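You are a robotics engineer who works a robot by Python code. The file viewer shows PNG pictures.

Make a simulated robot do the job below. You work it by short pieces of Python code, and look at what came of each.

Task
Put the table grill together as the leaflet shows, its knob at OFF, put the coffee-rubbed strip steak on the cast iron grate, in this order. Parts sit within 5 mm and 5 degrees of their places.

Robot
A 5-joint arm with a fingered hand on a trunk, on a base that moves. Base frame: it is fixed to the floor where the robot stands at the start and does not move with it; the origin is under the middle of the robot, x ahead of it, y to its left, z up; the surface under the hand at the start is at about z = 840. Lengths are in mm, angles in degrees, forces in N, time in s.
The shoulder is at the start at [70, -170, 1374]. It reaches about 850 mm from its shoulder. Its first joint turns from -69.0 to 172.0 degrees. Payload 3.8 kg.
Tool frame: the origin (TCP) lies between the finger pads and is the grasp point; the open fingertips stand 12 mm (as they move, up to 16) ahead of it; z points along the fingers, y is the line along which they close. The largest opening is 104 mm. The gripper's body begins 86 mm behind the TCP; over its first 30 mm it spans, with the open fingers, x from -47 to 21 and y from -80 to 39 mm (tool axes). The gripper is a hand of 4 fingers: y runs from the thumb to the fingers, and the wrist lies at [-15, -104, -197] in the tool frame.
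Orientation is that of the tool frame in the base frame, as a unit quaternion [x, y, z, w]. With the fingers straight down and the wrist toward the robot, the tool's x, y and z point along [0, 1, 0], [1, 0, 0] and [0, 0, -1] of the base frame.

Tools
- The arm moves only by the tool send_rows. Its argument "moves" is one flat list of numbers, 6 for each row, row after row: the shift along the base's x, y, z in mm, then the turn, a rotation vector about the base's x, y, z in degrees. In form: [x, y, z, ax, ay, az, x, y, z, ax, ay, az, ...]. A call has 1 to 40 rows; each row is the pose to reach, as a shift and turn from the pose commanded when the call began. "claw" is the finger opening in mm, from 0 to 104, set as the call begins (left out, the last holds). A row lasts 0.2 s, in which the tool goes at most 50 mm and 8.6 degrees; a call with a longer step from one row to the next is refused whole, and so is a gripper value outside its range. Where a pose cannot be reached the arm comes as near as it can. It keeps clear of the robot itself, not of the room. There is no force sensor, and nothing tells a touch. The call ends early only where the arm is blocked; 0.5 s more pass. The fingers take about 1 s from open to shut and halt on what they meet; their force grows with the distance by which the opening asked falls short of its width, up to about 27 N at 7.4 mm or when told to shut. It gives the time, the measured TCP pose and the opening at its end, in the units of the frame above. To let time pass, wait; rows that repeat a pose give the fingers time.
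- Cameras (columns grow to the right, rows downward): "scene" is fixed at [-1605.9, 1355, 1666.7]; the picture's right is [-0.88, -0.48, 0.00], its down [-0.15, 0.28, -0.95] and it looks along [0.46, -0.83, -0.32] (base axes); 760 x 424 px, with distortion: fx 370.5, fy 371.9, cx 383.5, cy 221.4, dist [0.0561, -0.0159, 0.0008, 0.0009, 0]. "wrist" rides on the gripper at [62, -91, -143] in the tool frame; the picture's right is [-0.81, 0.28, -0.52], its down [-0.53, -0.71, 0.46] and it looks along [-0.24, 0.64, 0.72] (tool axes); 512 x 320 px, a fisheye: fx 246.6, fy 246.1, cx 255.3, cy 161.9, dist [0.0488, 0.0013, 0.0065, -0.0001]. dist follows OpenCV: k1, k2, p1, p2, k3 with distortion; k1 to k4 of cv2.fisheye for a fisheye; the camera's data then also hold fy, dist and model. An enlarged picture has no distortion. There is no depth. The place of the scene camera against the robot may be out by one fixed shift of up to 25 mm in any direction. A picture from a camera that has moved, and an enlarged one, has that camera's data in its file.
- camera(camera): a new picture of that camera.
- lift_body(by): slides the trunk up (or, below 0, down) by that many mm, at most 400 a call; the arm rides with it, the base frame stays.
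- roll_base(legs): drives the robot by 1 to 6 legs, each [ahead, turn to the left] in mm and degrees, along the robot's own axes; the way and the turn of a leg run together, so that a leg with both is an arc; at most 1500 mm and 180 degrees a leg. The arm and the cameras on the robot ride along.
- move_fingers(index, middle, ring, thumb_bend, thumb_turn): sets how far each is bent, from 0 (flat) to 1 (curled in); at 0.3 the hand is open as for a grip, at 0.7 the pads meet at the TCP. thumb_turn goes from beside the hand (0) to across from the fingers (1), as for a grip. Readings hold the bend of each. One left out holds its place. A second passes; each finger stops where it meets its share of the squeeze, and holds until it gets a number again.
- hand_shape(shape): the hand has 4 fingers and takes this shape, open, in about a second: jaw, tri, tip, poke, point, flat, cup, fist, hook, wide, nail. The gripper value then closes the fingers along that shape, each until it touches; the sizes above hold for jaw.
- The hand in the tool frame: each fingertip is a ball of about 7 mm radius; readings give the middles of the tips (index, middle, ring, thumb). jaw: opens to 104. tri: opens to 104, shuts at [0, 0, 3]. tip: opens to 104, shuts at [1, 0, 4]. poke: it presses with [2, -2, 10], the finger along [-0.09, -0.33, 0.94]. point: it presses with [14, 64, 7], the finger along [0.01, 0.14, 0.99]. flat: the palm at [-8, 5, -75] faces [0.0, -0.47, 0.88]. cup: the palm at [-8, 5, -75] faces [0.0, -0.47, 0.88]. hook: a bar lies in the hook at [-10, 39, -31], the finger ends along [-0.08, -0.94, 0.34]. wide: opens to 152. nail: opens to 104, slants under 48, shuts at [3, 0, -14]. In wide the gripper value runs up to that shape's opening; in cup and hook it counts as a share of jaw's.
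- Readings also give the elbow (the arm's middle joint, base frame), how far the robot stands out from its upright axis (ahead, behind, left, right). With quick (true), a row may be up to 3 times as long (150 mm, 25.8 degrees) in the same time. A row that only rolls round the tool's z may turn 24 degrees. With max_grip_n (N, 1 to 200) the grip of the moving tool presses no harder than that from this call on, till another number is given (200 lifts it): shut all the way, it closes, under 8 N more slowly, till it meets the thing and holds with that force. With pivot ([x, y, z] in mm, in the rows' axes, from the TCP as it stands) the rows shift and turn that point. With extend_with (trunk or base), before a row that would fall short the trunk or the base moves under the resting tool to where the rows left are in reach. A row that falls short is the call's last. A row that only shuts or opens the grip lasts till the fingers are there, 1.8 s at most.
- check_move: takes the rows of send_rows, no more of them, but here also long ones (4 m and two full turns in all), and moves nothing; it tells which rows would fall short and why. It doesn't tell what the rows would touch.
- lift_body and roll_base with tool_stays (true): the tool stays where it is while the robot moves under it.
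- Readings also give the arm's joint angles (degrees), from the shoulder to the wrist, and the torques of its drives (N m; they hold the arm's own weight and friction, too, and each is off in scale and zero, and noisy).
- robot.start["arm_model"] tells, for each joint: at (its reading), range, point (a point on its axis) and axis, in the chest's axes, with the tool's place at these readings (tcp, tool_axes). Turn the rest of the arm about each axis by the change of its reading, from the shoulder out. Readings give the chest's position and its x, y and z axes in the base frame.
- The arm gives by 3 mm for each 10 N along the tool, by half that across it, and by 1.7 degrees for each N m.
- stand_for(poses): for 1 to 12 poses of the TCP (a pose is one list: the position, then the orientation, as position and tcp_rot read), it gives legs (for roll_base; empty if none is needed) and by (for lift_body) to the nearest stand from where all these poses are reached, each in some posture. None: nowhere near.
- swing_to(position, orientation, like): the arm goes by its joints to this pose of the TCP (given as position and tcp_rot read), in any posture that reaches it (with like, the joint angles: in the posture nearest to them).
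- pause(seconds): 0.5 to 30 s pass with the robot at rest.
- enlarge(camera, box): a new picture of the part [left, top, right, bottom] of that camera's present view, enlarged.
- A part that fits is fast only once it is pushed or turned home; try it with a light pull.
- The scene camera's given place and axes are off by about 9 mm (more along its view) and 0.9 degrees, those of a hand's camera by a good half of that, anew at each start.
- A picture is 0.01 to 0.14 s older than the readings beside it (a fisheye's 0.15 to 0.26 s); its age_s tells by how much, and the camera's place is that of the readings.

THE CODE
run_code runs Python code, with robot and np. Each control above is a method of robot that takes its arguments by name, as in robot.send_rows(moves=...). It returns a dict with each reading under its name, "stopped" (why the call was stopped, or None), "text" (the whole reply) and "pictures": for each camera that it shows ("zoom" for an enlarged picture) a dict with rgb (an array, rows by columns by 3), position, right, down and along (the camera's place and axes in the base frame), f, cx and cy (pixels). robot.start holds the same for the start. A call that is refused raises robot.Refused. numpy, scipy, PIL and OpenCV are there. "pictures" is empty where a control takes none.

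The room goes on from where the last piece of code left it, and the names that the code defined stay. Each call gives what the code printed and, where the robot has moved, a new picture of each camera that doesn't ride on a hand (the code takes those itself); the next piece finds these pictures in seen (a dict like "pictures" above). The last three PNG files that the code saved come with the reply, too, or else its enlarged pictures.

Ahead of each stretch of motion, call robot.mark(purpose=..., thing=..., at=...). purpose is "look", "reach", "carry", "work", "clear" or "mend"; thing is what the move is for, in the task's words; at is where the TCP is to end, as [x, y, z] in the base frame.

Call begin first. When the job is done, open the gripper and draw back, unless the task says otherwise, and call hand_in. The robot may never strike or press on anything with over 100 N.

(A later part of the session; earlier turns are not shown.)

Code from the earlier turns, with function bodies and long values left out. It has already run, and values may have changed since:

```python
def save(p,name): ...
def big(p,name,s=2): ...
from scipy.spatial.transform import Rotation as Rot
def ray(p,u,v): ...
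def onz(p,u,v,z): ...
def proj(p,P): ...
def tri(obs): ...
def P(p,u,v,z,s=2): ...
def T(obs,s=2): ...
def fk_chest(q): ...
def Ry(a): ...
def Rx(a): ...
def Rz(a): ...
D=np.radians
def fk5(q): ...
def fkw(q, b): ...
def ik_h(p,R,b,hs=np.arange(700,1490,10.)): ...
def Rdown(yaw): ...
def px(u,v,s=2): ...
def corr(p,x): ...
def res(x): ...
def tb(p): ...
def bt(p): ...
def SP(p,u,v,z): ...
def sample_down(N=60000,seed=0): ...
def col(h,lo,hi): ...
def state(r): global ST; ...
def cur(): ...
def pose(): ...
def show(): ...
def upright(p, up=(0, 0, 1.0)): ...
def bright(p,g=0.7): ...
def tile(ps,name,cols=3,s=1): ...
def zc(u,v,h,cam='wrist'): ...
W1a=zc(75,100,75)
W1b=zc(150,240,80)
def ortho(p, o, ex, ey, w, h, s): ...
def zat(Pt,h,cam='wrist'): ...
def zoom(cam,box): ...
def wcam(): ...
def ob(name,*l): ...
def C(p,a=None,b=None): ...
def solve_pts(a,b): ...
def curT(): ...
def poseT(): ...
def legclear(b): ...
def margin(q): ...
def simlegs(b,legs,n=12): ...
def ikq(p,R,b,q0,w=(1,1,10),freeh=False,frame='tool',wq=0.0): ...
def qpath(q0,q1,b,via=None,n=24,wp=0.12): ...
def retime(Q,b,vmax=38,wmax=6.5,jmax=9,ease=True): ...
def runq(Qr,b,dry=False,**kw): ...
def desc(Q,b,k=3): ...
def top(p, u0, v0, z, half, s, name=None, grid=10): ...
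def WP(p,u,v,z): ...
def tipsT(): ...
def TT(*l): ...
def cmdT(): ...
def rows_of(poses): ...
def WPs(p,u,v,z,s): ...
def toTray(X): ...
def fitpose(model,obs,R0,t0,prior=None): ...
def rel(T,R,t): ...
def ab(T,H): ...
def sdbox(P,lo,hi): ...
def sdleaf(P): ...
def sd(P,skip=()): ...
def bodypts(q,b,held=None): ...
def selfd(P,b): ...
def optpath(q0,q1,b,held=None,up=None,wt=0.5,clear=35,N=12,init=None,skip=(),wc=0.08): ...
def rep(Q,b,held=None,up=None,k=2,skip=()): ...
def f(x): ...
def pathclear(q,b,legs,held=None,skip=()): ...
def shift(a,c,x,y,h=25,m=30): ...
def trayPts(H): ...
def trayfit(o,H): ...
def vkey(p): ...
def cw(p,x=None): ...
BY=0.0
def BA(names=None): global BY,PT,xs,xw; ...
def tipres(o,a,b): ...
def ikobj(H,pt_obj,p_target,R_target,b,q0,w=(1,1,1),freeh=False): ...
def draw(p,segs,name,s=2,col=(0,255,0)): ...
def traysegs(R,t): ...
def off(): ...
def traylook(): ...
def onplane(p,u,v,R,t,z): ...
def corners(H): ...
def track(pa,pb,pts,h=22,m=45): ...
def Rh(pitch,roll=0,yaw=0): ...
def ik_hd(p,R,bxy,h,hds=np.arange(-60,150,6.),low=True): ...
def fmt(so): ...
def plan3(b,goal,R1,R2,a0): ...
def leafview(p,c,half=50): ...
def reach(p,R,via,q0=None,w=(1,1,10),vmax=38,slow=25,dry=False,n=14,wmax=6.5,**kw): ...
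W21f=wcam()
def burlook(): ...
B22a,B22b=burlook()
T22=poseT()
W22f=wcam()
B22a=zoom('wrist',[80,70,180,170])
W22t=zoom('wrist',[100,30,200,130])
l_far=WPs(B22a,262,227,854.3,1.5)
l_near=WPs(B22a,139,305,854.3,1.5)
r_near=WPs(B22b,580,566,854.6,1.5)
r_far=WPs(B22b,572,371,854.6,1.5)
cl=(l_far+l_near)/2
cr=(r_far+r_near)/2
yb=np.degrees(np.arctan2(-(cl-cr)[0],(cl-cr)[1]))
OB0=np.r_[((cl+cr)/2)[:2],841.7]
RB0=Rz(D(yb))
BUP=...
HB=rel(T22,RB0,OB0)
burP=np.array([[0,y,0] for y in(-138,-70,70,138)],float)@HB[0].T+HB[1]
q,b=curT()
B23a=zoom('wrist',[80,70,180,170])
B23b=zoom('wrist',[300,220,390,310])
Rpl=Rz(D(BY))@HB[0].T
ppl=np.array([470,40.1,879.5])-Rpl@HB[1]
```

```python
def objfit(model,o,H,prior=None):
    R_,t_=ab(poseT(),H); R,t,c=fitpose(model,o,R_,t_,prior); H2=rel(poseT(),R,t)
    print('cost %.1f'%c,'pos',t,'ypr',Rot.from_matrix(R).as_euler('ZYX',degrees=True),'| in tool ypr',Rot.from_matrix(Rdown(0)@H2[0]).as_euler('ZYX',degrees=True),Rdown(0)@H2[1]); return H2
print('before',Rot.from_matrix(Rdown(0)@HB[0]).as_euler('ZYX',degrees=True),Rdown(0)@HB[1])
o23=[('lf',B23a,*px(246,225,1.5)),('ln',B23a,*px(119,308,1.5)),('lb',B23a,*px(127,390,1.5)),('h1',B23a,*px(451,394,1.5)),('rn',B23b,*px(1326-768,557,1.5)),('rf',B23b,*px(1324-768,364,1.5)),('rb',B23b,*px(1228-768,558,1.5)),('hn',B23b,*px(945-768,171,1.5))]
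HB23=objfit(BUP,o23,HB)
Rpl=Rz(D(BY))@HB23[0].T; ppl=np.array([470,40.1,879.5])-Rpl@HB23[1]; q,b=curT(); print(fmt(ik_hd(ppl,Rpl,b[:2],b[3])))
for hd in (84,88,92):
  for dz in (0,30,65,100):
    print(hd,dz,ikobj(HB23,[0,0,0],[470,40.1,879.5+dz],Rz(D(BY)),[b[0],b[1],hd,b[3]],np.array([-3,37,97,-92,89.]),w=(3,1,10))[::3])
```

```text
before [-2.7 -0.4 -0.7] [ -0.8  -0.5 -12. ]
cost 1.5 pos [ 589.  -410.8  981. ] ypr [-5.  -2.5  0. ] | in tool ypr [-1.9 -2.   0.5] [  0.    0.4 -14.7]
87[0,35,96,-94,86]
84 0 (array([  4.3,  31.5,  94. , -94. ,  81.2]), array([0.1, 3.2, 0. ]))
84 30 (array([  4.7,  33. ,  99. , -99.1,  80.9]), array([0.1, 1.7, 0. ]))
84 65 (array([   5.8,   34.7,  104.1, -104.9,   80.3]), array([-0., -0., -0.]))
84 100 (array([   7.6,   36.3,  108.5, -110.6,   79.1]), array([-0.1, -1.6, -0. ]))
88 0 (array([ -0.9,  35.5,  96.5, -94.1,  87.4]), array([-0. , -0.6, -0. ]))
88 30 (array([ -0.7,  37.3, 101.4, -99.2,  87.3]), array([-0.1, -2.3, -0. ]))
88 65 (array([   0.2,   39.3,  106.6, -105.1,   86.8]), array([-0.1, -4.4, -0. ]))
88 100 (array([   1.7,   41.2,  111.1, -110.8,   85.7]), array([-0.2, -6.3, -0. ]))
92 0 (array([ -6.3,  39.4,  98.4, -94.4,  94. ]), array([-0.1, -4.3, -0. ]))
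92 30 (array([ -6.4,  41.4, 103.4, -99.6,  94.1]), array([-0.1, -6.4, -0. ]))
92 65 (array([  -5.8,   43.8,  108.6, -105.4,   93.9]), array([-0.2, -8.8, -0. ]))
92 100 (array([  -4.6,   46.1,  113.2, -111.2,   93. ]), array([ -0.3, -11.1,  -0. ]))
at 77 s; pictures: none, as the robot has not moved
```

```python
legs=[[0,float(86-b[2])]]; pathclear(q,b,legs,burP)
r=state(robot.roll_base(legs=legs)); show()
q,b=curT(); H=HB23
qa,_,e,a=ikobj(H,[0,0,0],[470,40.1,955],Rz(D(BY)),b,np.array([3,37,105,-105,84.]),w=(3,1,10)); print(qa,a)
Qp=optpath(q,qa,b,burP,H[0][:,2],wt=0.3,clear=35); Q=retime(Qp,b); rep(Q,b,burP,H[0][:,2]); runq(Q,b)
r=state(robot.pause(seconds=0.5))
B24a=zoom('wrist',[80,70,180,170]); B24b=zoom('wrist',[300,220,390,310]); tile([bright(B24a),bright(B24b)],'a.png',2,1.5); W24=wcam(); big(bright(W24),'b.png',3)
```

```text
leg clear 49 arm clear 39 at step 2 end [  -6.5 -343.5   86. ] base u range -7 -7
t 80.7 stopped None | tcp(table) [300.6 170.8 994.2] w 17.0 | base(table) [  -7.6 -344.2 1373.6] hd 86.31 | q [ 14.1  15.6 109.1 -89.1  24.6] | model err [-0.7  0.5  1. ] [-0.1  0.   0.1]
[   3.1   37.9  106.7 -106.5   83.6] [-0.1 -3.1 -0. ]
[14, 17, 109, -90, 28] [310, 166, 994] clr 41(15) self 116 tilt 2
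[13, 22, 109, -95, 39] [347, 143, 993] clr 40(15) self 142 tilt 0
[11, 27, 110, -99, 51] [384, 120, 994] clr 38(16) self 167 tilt 0
[9, 32, 110, -102, 63] [419, 96, 995] clr 39(16) self 191 tilt 1
[6, 36, 109, -105, 75] [451, 68, 988] clr 33(16) self 208 tilt 2
[3, 38, 107, -107, 84] [470, 40, 970] clr 12(17) self 215 tilt 3
t 83.3 stopped None | tcp(table) [470.4  39.2 969.8] w 16.6 | base(table) [  -7.7 -343.8 1373.7] hd 86.27 | q [   3.1   37.9  107.1 -106.7   83.3] | model err [-2.   0.3  1.1] [-0.  -0.1  0. ]
at 84 s; pictures: scene, a.png, b.png
```

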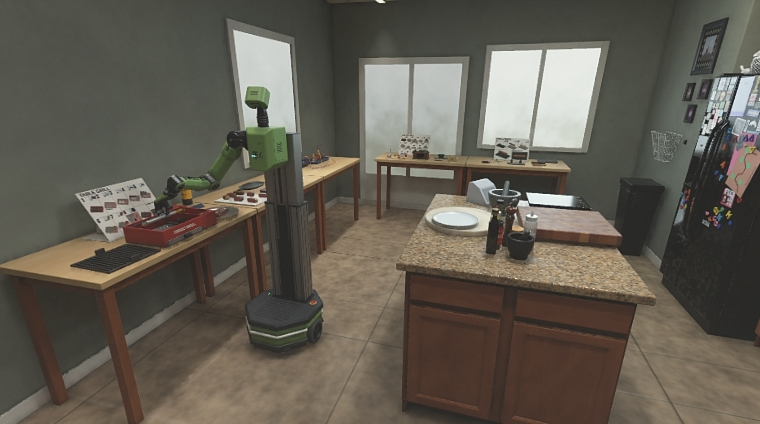

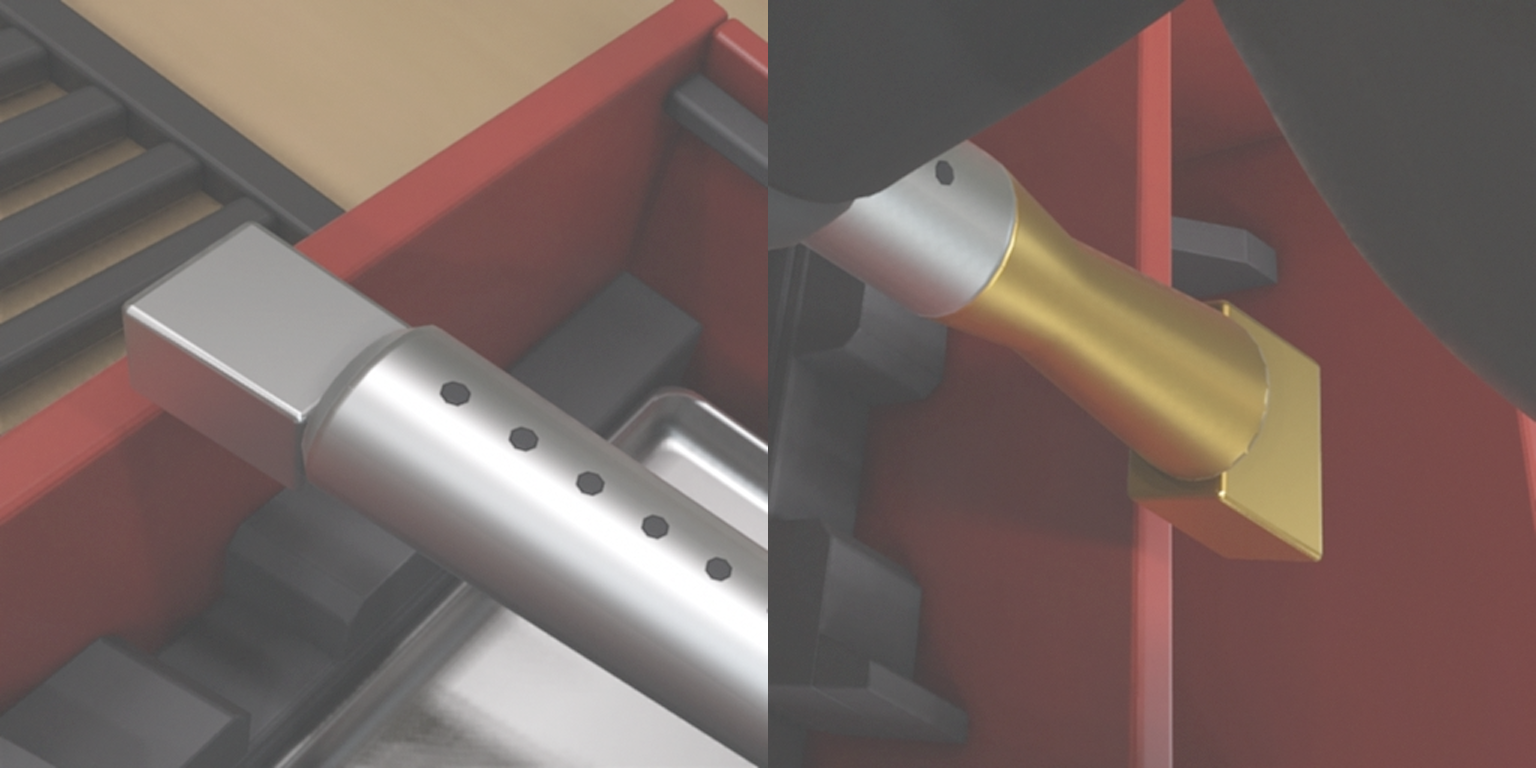

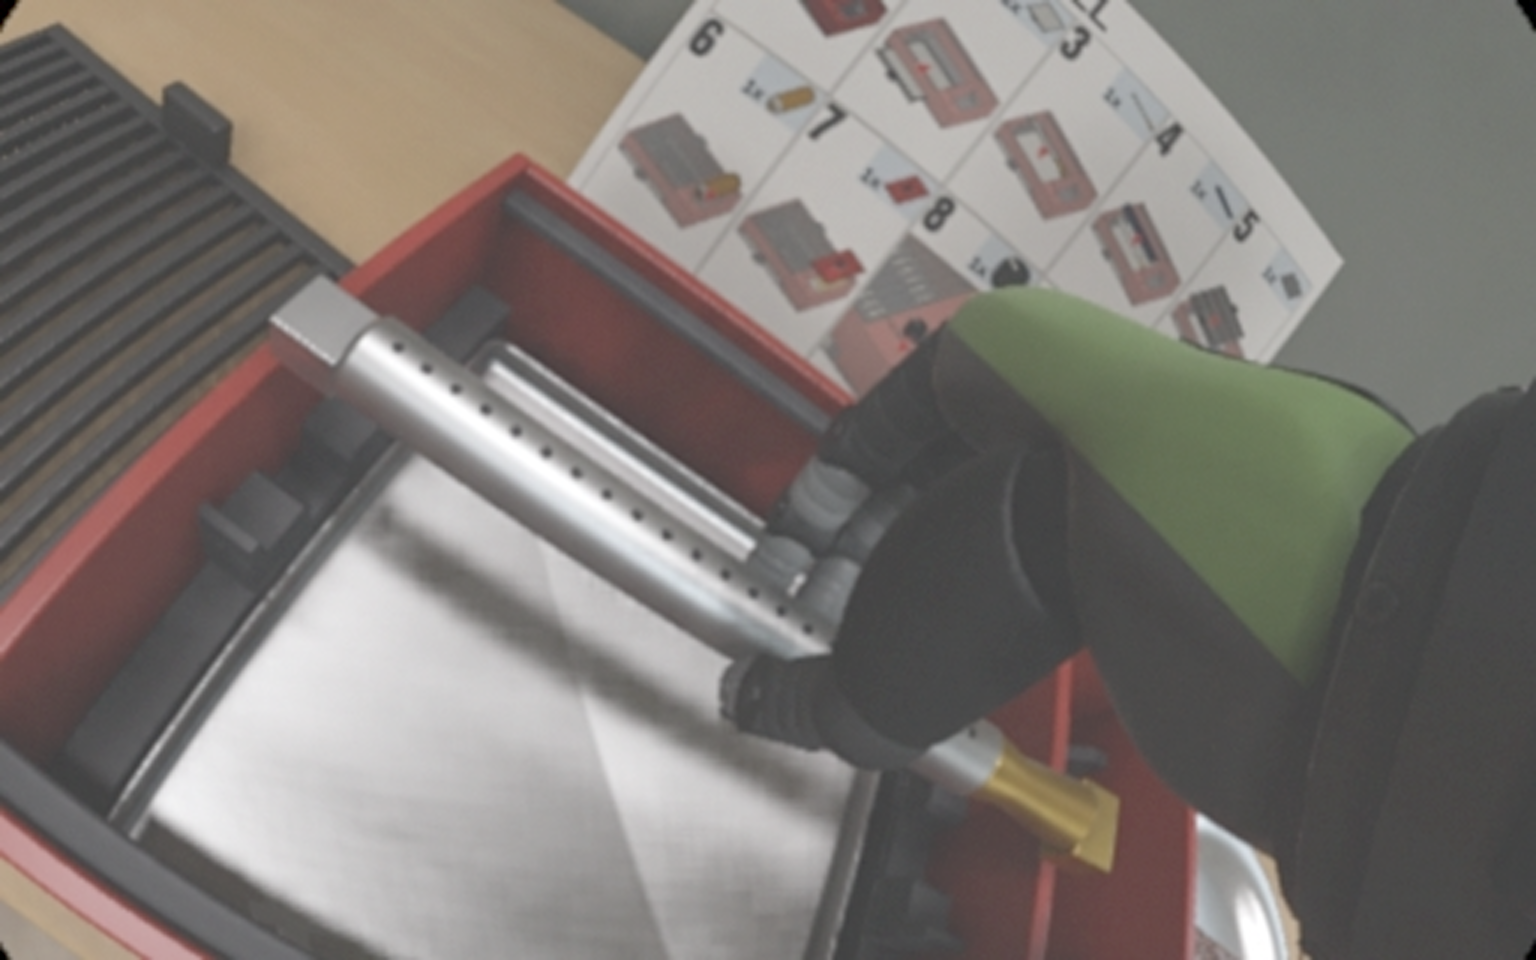

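```python
o24=[('lf',B24a,*px(252,221,1.5)),('ln',B24a,*px(124,307,1.5)),('lb',B24a,*px(131,386,1.5)),('h1',B24a,*px(455,394,1.5)),('rn',B24b,*px(1322-768,558,1.5)),('rf',B24b,*px(1320-768,367,1.5)),('rb',B24b,*px(1228-768,558,1.5)),('hn',B24b,*px(945-768,173,1.5))]
HB24=objfit(BUP,o24,HB23); R_,t_=ab(poseT(),HB24); print({k:(t_+R_@BUP[k]).round(1).tolist() for k in('lf','ln','rn','rf')})
print('left rim inner',WPs(B24a,0,520,940.4,1.5),WPs(B24a,700,38,940.4,1.5),'divider left edge',WPs(B24b,1137-768,100,940.4,1.5),WPs(B24b,1133-768,700,940.4,1.5),'right edge',WPs(B24b,1171-768,100,940.4,1.5))
W24l=zat([470,170,897],45); W24r=zat([470,-90,897],40)
tile([top(W24l,470,160,897,50,7.6),top(W24r,470,-80,897,50,7.6)],'a.png',2)
S24=zoom('scene',[130,190,202,237])
def bursegs(R,t):
    f=lambda L:[t+R@np.array(x,float) for x in L]
    return [f([[8.5,138.8,12.6],[-8.5,138.8,12.6],[-8.5,138.8,0],[8.5,138.8,0],[8.5,138.8,12.6]]),f([[12.6,-138.8,12.9],[-12.6,-138.8,12.9],[-12.6,-138.8,0],[12.6,-138.8,0],[12.6,-138.8,12.9]]),f([[0,118,18.5],[0,-70,18.5]])]
draw(S24,bursegs(R_,t_),'b.png')
W24g=zoom('wrist',[0,0,110,110])
```

```text
cost 1.8 pos [470.3  38.5 957.5] ypr [-0.5 -3.3 -0. ] | in tool ypr [-1.9 -2.3  0.8] [ -0.9  -1.7 -13.1]
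{'lf': [479.2, 177.3, 970.6], 'ln': [462.3, 177.4, 969.6], 'rn': [455.9, -100.3, 969.7], 'rf': [481.0, -100.5, 971.1]}
left rim inner [449.1 180.8 940.4] [591.4 178.8 940.4] divider left edge [531.3 -99.9 940.4] [438.8 -99.6 940.4] right edge [ 536.2 -108.8  940.4]
at 84 s; pictures: a.png, b.png
```

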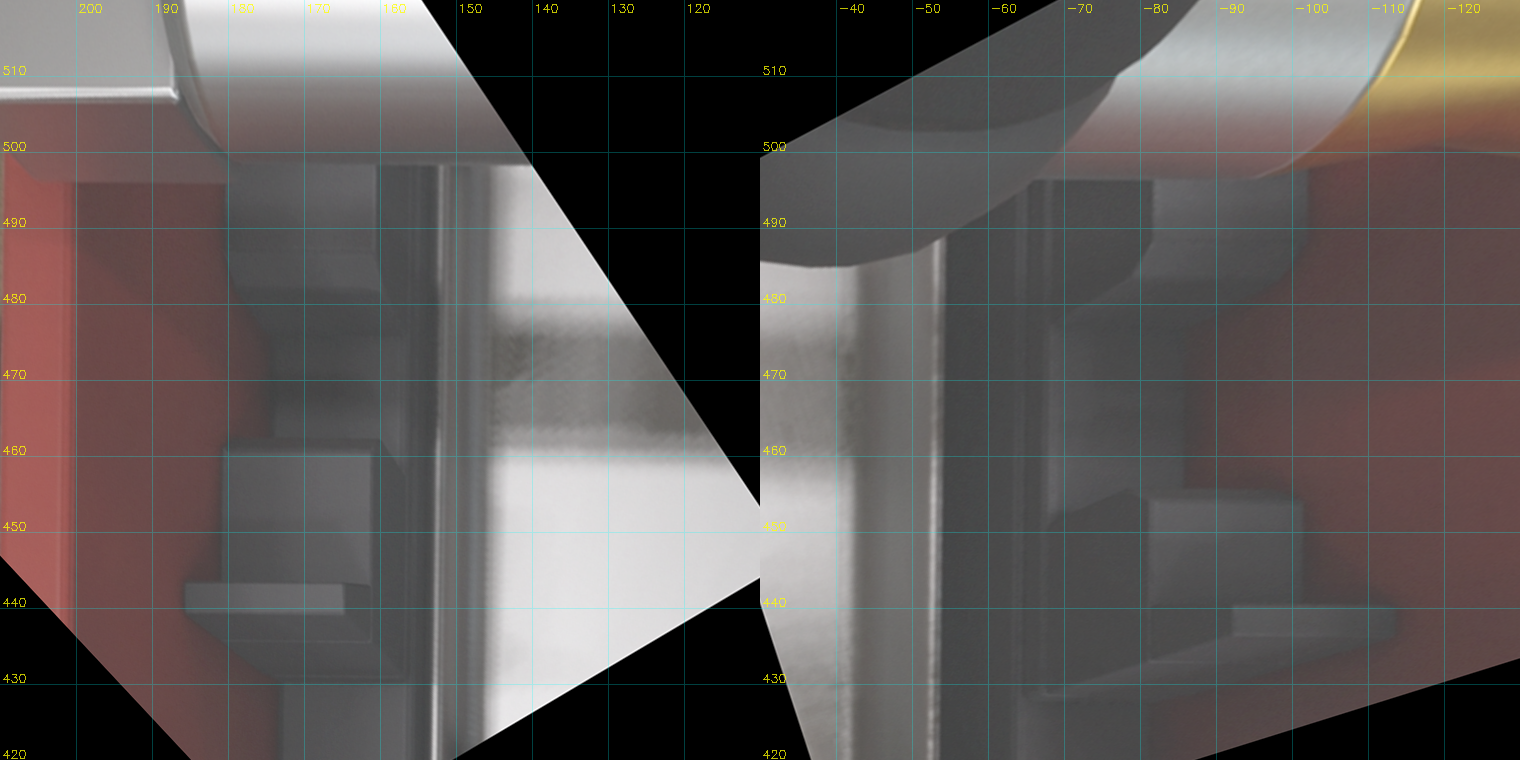

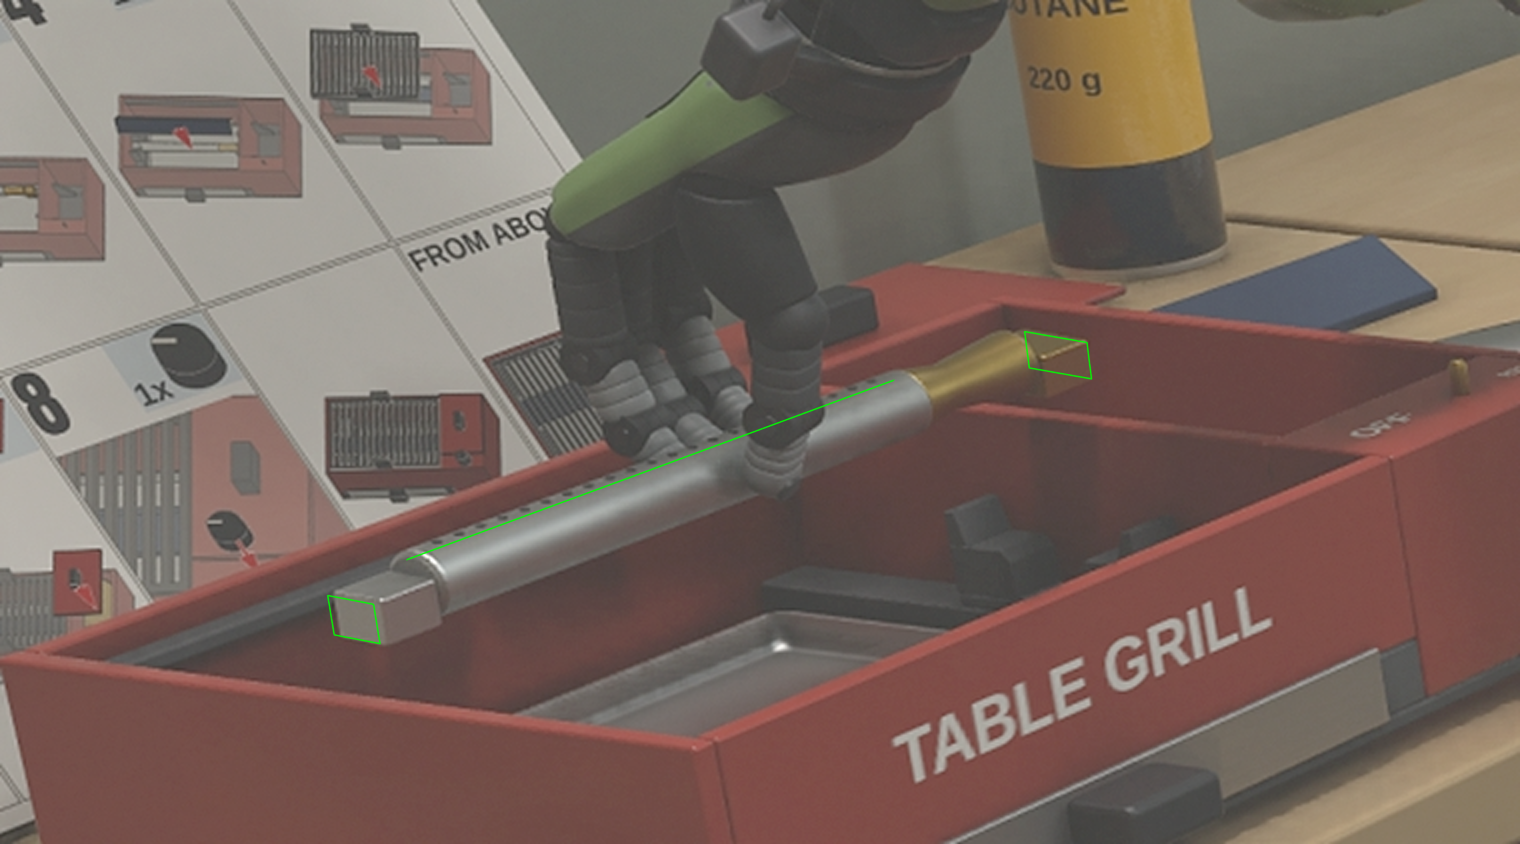

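```python
def place_path(H,pt_obj,targets,Rt,w=(3,1,10),verbose=True):
    q,b=curT(); o=poseT()[0]-cmdT(); Qr=[]
    for tg in targets:
        q,_,e,a=ikobj(H,pt_obj,np.array(tg,float)-o,Rt,b,q,w=w); Qr.append(q)
    if verbose: print('offset',o,'last',q,e,a)
    return Qr,b
H=HB24
Qr,b=place_path(H,[0,0,0],[[472.3,40.1,z] for z in (953,946,939,931,921,911,904)],Rz(D(-0.45)))
runq(Qr,b)
B25a=zoom('wrist',[80,70,180,170]); B25b=zoom('wrist',[300,220,390,310]); tile([bright(B25a),bright(B25b)],'a.png',2,1.5)
S25=zoom('scene',[130,190,202,237]); draw(S25,bursegs(*ab(poseT(),H)),'b.png');
```

```text
offset [1.1 0.3 1.2] last [  2.2  35.   98.1 -97.6  84. ] [-0.  0. -0.] [-0.  -0.4 -0. ]
t 85.6 stopped None | tcp(table) [472.9  40.3 917.1] w 16.6 | base(table) [  -6.3 -344.2 1373.7] hd 86.27 | q [  2.1  35.   98.6 -97.8  84.1] | model err [-0.6  0.8  0.3] [ 0.  -0.1  0. ]
at 86 s; pictures: scene, a.png, b.png
```

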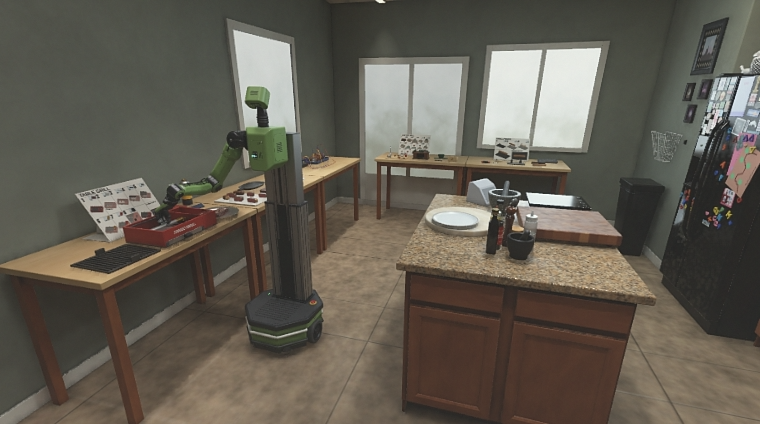

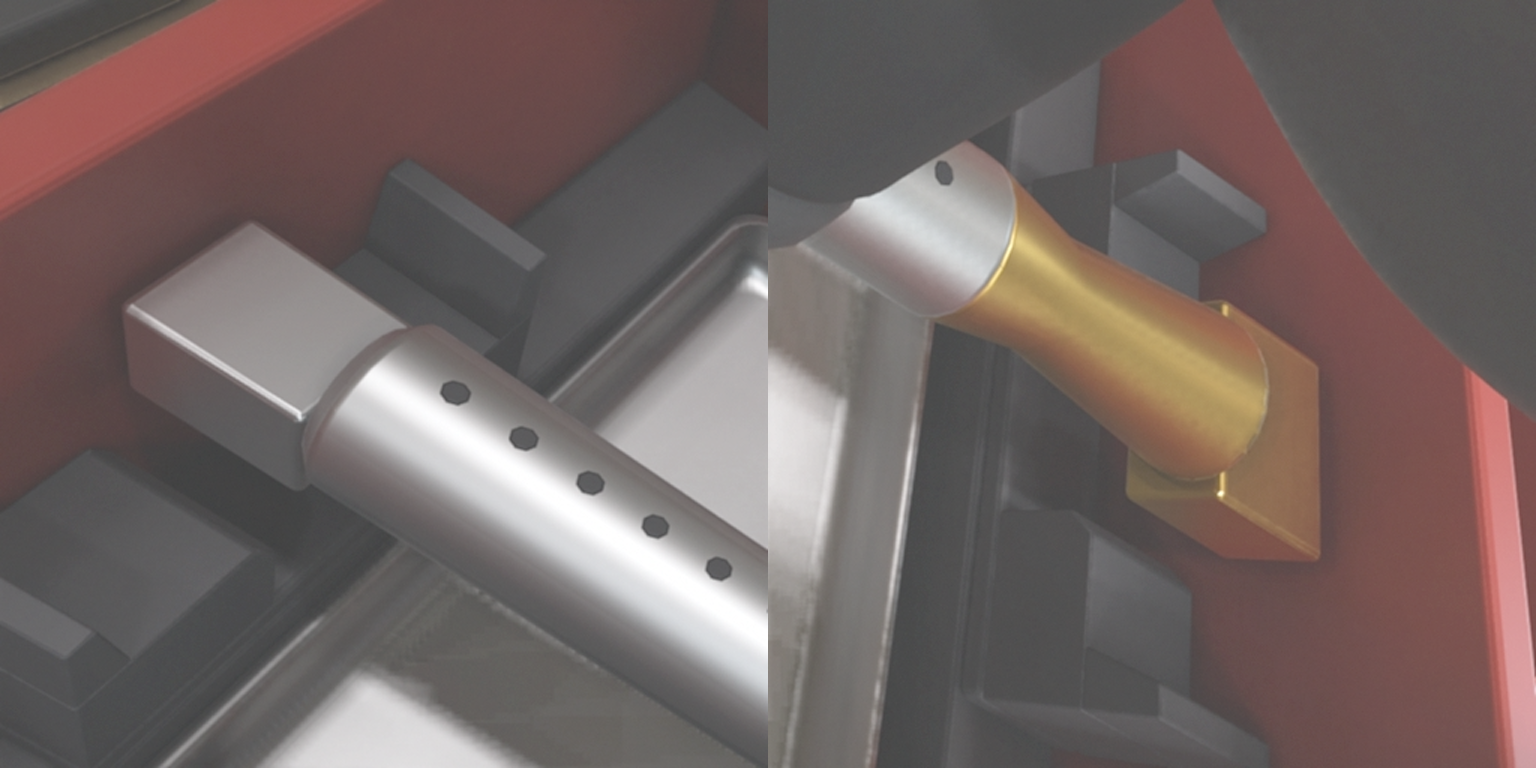

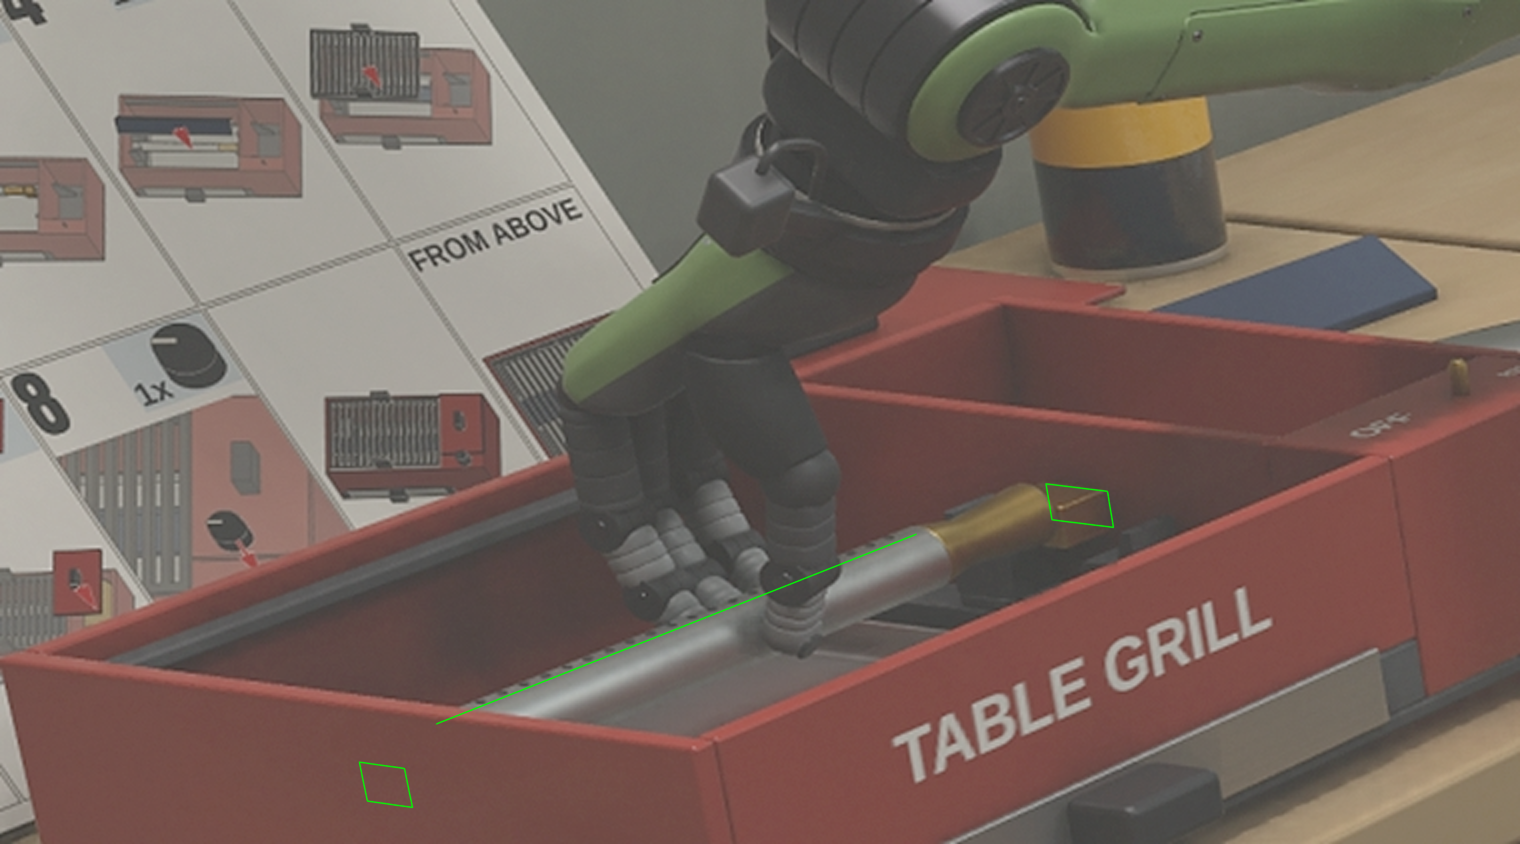

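```python
R_,t_=ab(poseT(),H); print('L',t_+R_@np.array([0,130,0]),'R',t_+R_@np.array([0,-130,0]))
a1,a2=WPs(B25a,129,662,897,1.5),WPs(B25a,500,340,897,1.5); print(a1,a2,(a1+a2)/2, WPs(B25a,252,551,897,1.5),WPs(B25a,91,450,897,1.5))
c1,c2=WPs(B25b,1086-768,645,897,1.5),WPs(B25b,1115-768,203,897,1.5); print(c1,c2,(c1+c2)/2, WPs(B25b,1089-768,530,897,1.5),WPs(B25b,1192-768,598,897,1.5))
```

```text
L [472.4 168.4 904.3] R [470.8 -91.6 903.8]
[438.4 160.  897. ] [498.8 159.6 897. ] [468.6 159.8 897. ] [455.8 160.2 897. ] [456.2 178.8 897. ]
[438.3 -77.8 897. ] [499.4 -78.2 897. ] [468.9 -78.  897. ] [451.9 -77.  897. ] [451.1 -97.5 897. ]
at 86 s; pictures: none, as the robot has not moved
```

```python
R_,t_=ab(poseT(),H)
Qr,b=place_path(H,[0,0,0],[[t_[0]-1.6,t_[1]+0.6,z] for z in (900,894,888,883,879.5,878.5)],Rz(D(-0.2)))
runq(Qr,b); print(ST['fingertips'])
B26a=zoom('wrist',[80,70,180,170]); B26b=zoom('wrist',[300,220,390,310]); tile([bright(B26a),bright(B26b)],'a.png',2,1.5)
```

```text
offset [ 0.3 -1.2  1. ] last [  2.1  33.3  94.  -93.3  83.9] [ 0. -0.  0.] [0.  1.3 0. ]
t 87.0 stopped None | tcp(table) [470.5  42.5 894.7] w 17.3 | base(table) [  -7.5 -344.9 1372.4] hd 86.25 | q [  2.3  33.5  94.6 -94.   83.9] | model err [-0.3 -0.3 -1.3] [-0.  -0.1  0. ]
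[[5.0, 14.6, 3.4], [-11.1, 14.7, 4.2], [-28.0, 15.0, 0.9], [0.6, -15.9, 2.8]]
at 87 s; pictures: scene, a.png
```

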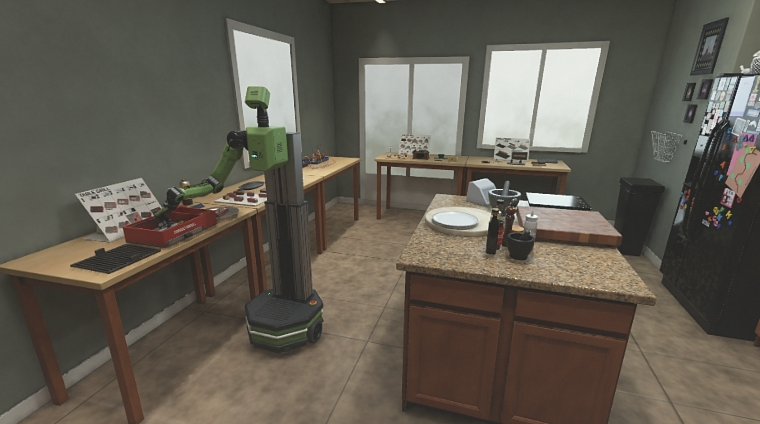

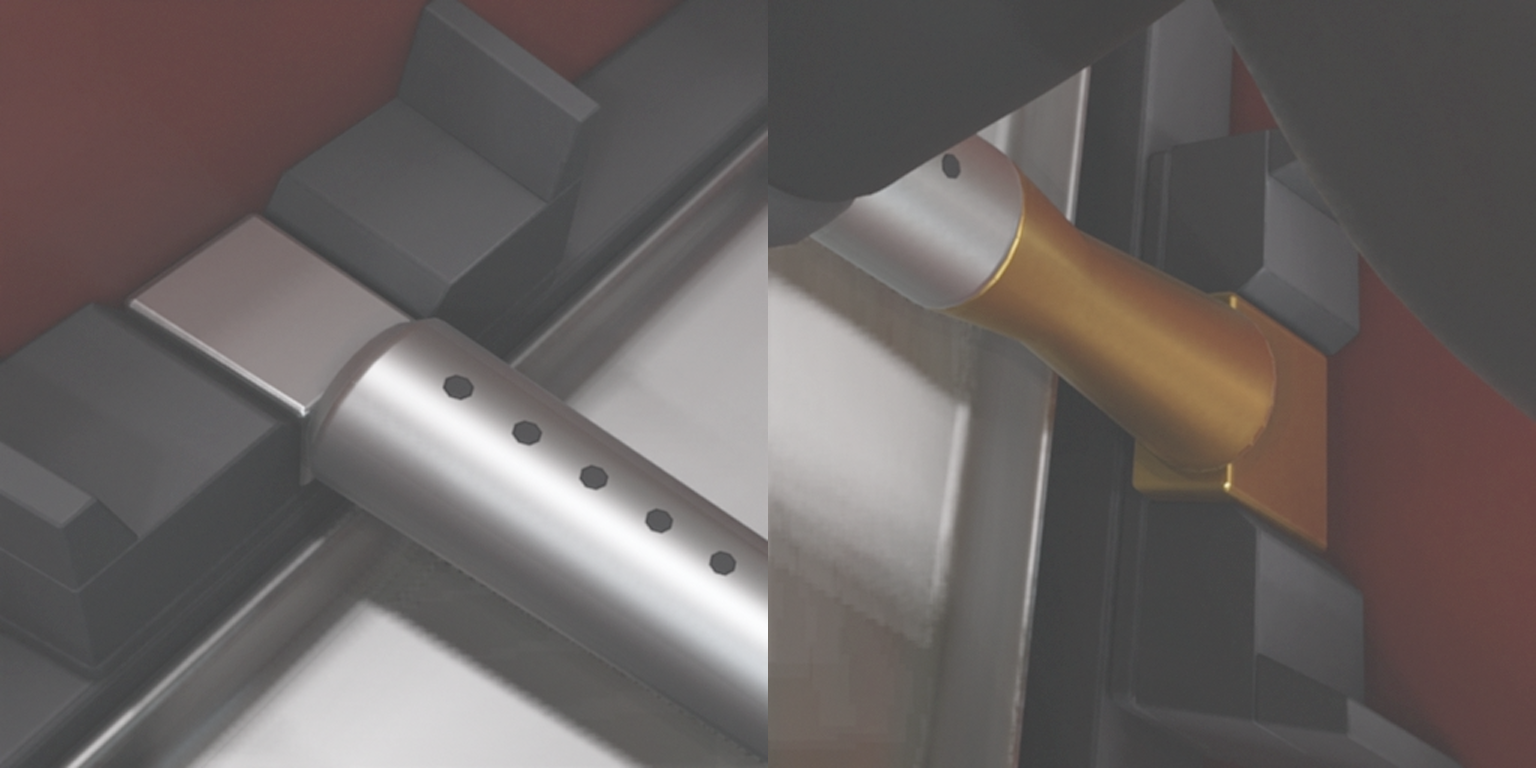

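```python
robot.mark(purpose='clear',thing='burner tube',at=bt([470,35,1000]).tolist())
q,b=curT(); pT,RT=poseT(); c0=cmdT()
Qr=[]
for dz in (0,1,10,35,68,95,108):
    q=ikq(c0+[0,-dz*0.1,dz],RT,b,q,w=(1,1,3))[0]; Qr.append(q)
runq(Qr,b,claw=40)
r=state(robot.hand_shape(shape='tri'))
W27=wcam(); big(bright(W27),'a.png',3)
W27l=zat([470,170,897],30); W27r=zat([470,-90,897],30); tile([bright(W27l),bright(W27r)],'b.png',2,1.5)
q,b=curT(); print(fmt(ik_hd([725.5,-387.7,852],Rh(-1.3,0,-3.7),b[:2],b[3])))
```

```text
t 88.8 stopped None | tcp(table) [470.1  30.1 999.4] w 39.3 | base(table) [  -6.7 -342.9 1373.2] hd 86.26 | q [   4.5   39.7  110.7 -113.4   80.9] | model err [0.3 1.2 0.1] [-0.1 -0.1 -0. ]
28[28,20,54,-49,28] 114[-50,37,2,22,142]
at 90 s; pictures: scene, a.png, b.png
```

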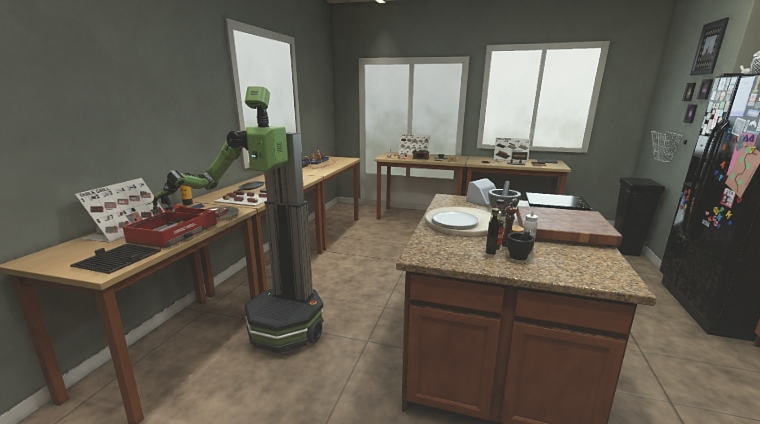

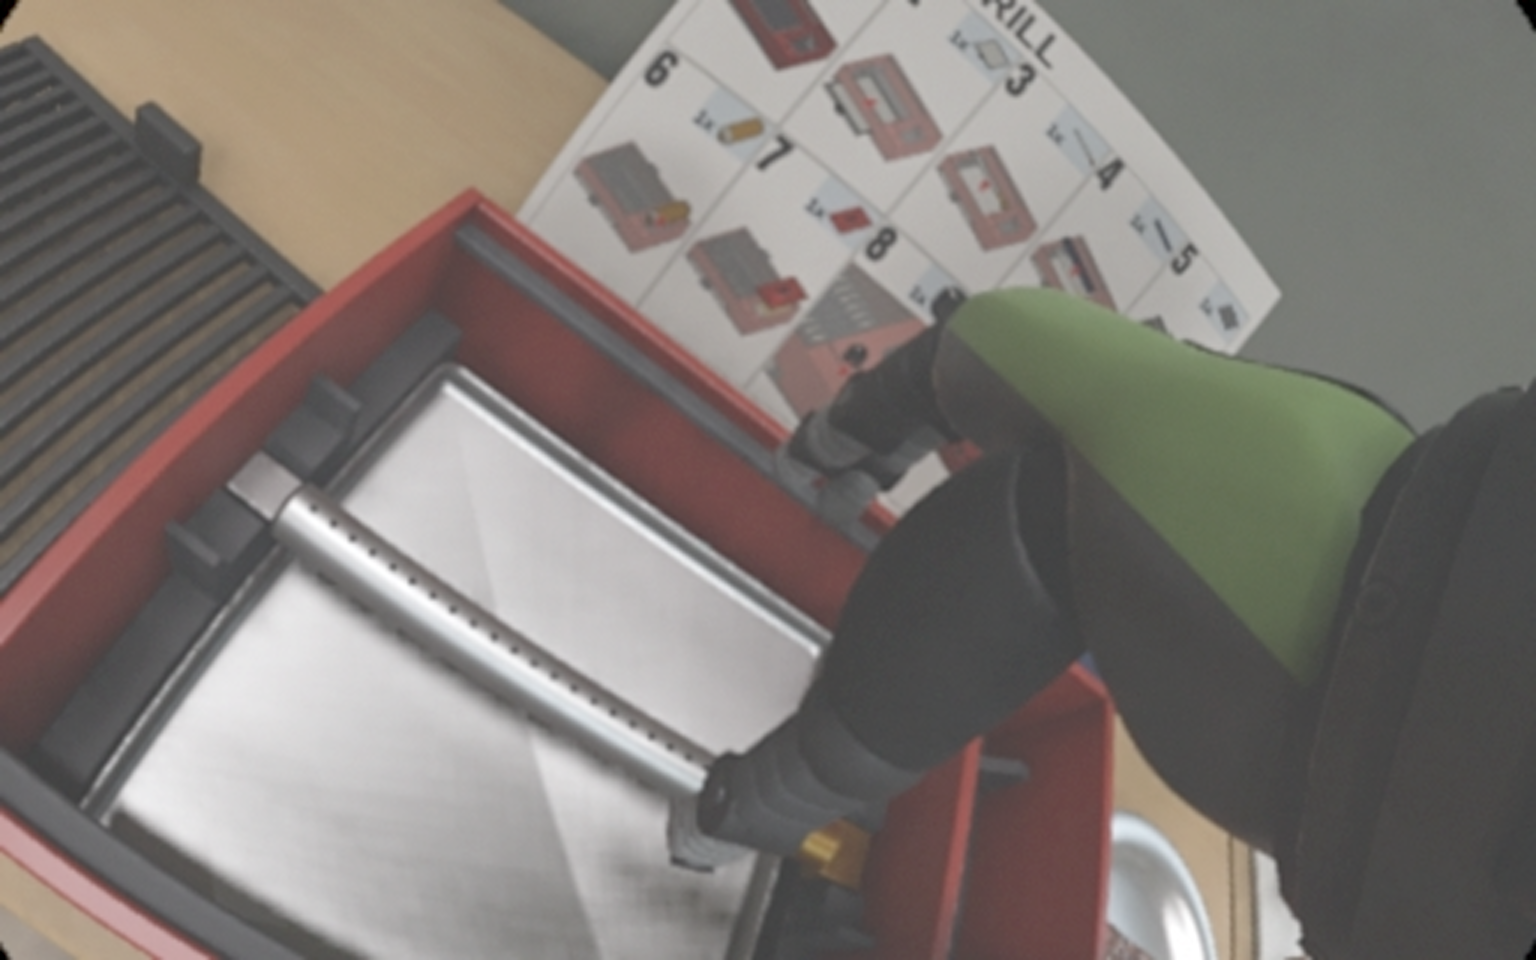

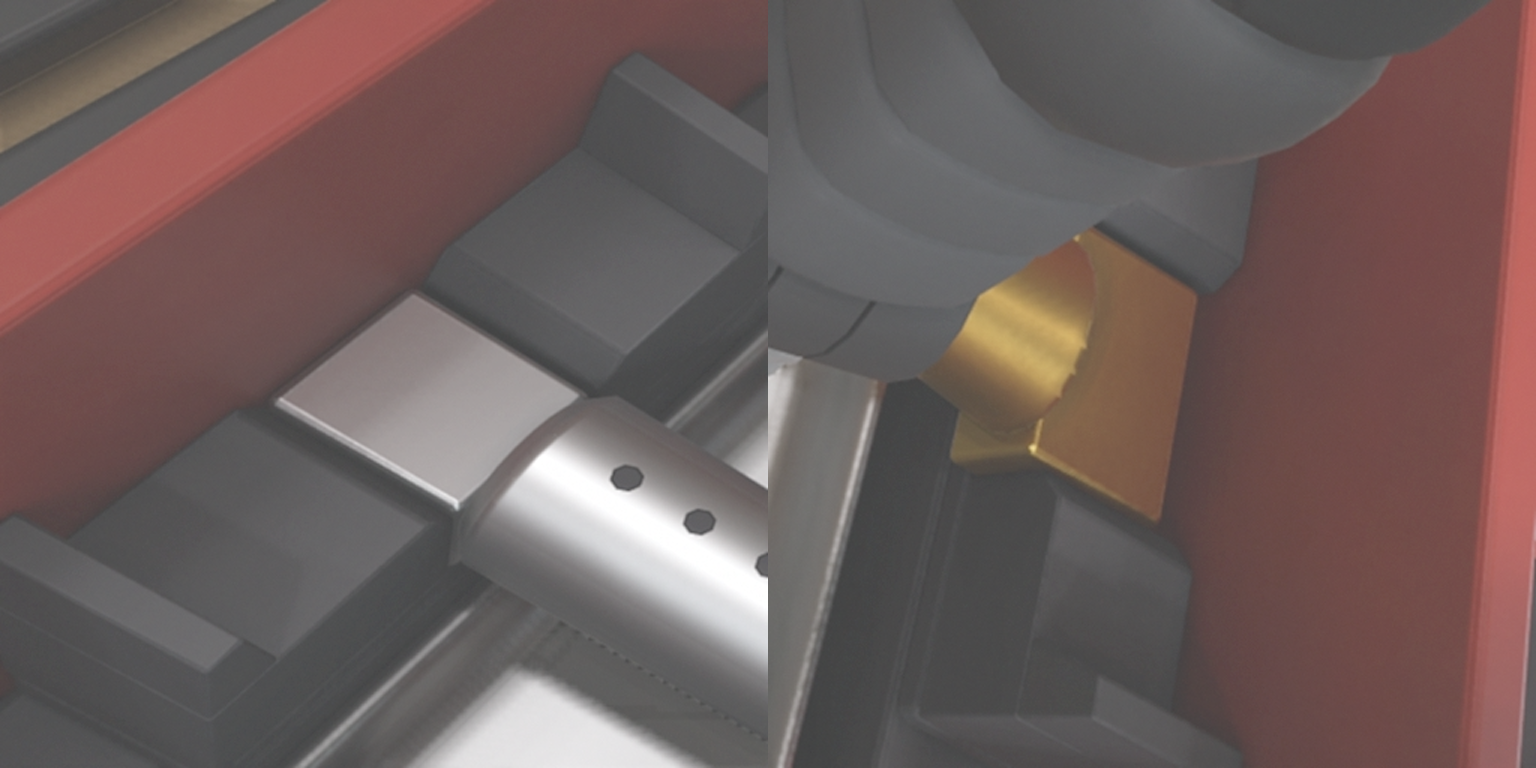

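```python
W27g=zoom('wrist',[0,0,120,120]); W27k=zoom('wrist',[130,50,220,140])
robot.mark(purpose='reach',thing='heat tent',at=bt([725.5,-387.7,852]).tolist())
legs=[[0,float(28.3-b[2])]]; pathclear(q,b,legs)
r=state(robot.roll_base(legs=legs)); show()
Q=reach([725.5,-387.7,858],Rh(-1.3,0,-3.7),[[690,-450,1000],[725.5,-387.7,930]],q0=np.array([28,20,54,-49,28.]),w=(1,1,5),claw=76)
print(ST['fingertips']); print(tipsT())
W28=zat([725,-385,850],62); big(bright(W28),'a.png'); W28f=wcam(); big(bright(W28f),'b.png',3)
```

```text
leg clear 50 arm clear 48 at step 0 end [  -6.7 -343.1   28.3] base u range -7 -7
t 92.6 stopped None | tcp(table) [ 563.  -554.6  998.6] w 98.4 | base(table) [  -6.9 -345.6 1373.2] hd 28.04 | q [   4.4   39.7  110.7 -113.3   81. ] | model err [-0.6 -0.1  0.3] [-0.1 -0.  -0.1]
goal [ 29.2  18.7  54.1 -49.7  27.6] pos err [ 0. -0.  0.] rot err [ 0.2  0.4 -0. ]
t 95.9 stopped None | tcp(table) [ 726.6 -389.4  857.2] w 76.6 | base(table) [  -6.9 -345.3 1373.1] hd 28.11 | q [ 29.2  18.9  53.6 -49.2  28. ] | model err [ 0.1 -0.5 -0.7] [-0.   0.1  0.1]
[[8.4, 45.7, 3.8], [-9.3, 45.2, 4.4], [-25.2, -6.8, -54.9], [-0.2, -45.7, 3.3]]
[[ 772.9 -384.3  854.5]
 [ 771.1 -401.9  853.7]
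 [ 716.8 -414.5  911.7]
 [ 681.1 -386.4  852.9]]
at 96 s; pictures: scene, a.png, b.png
```

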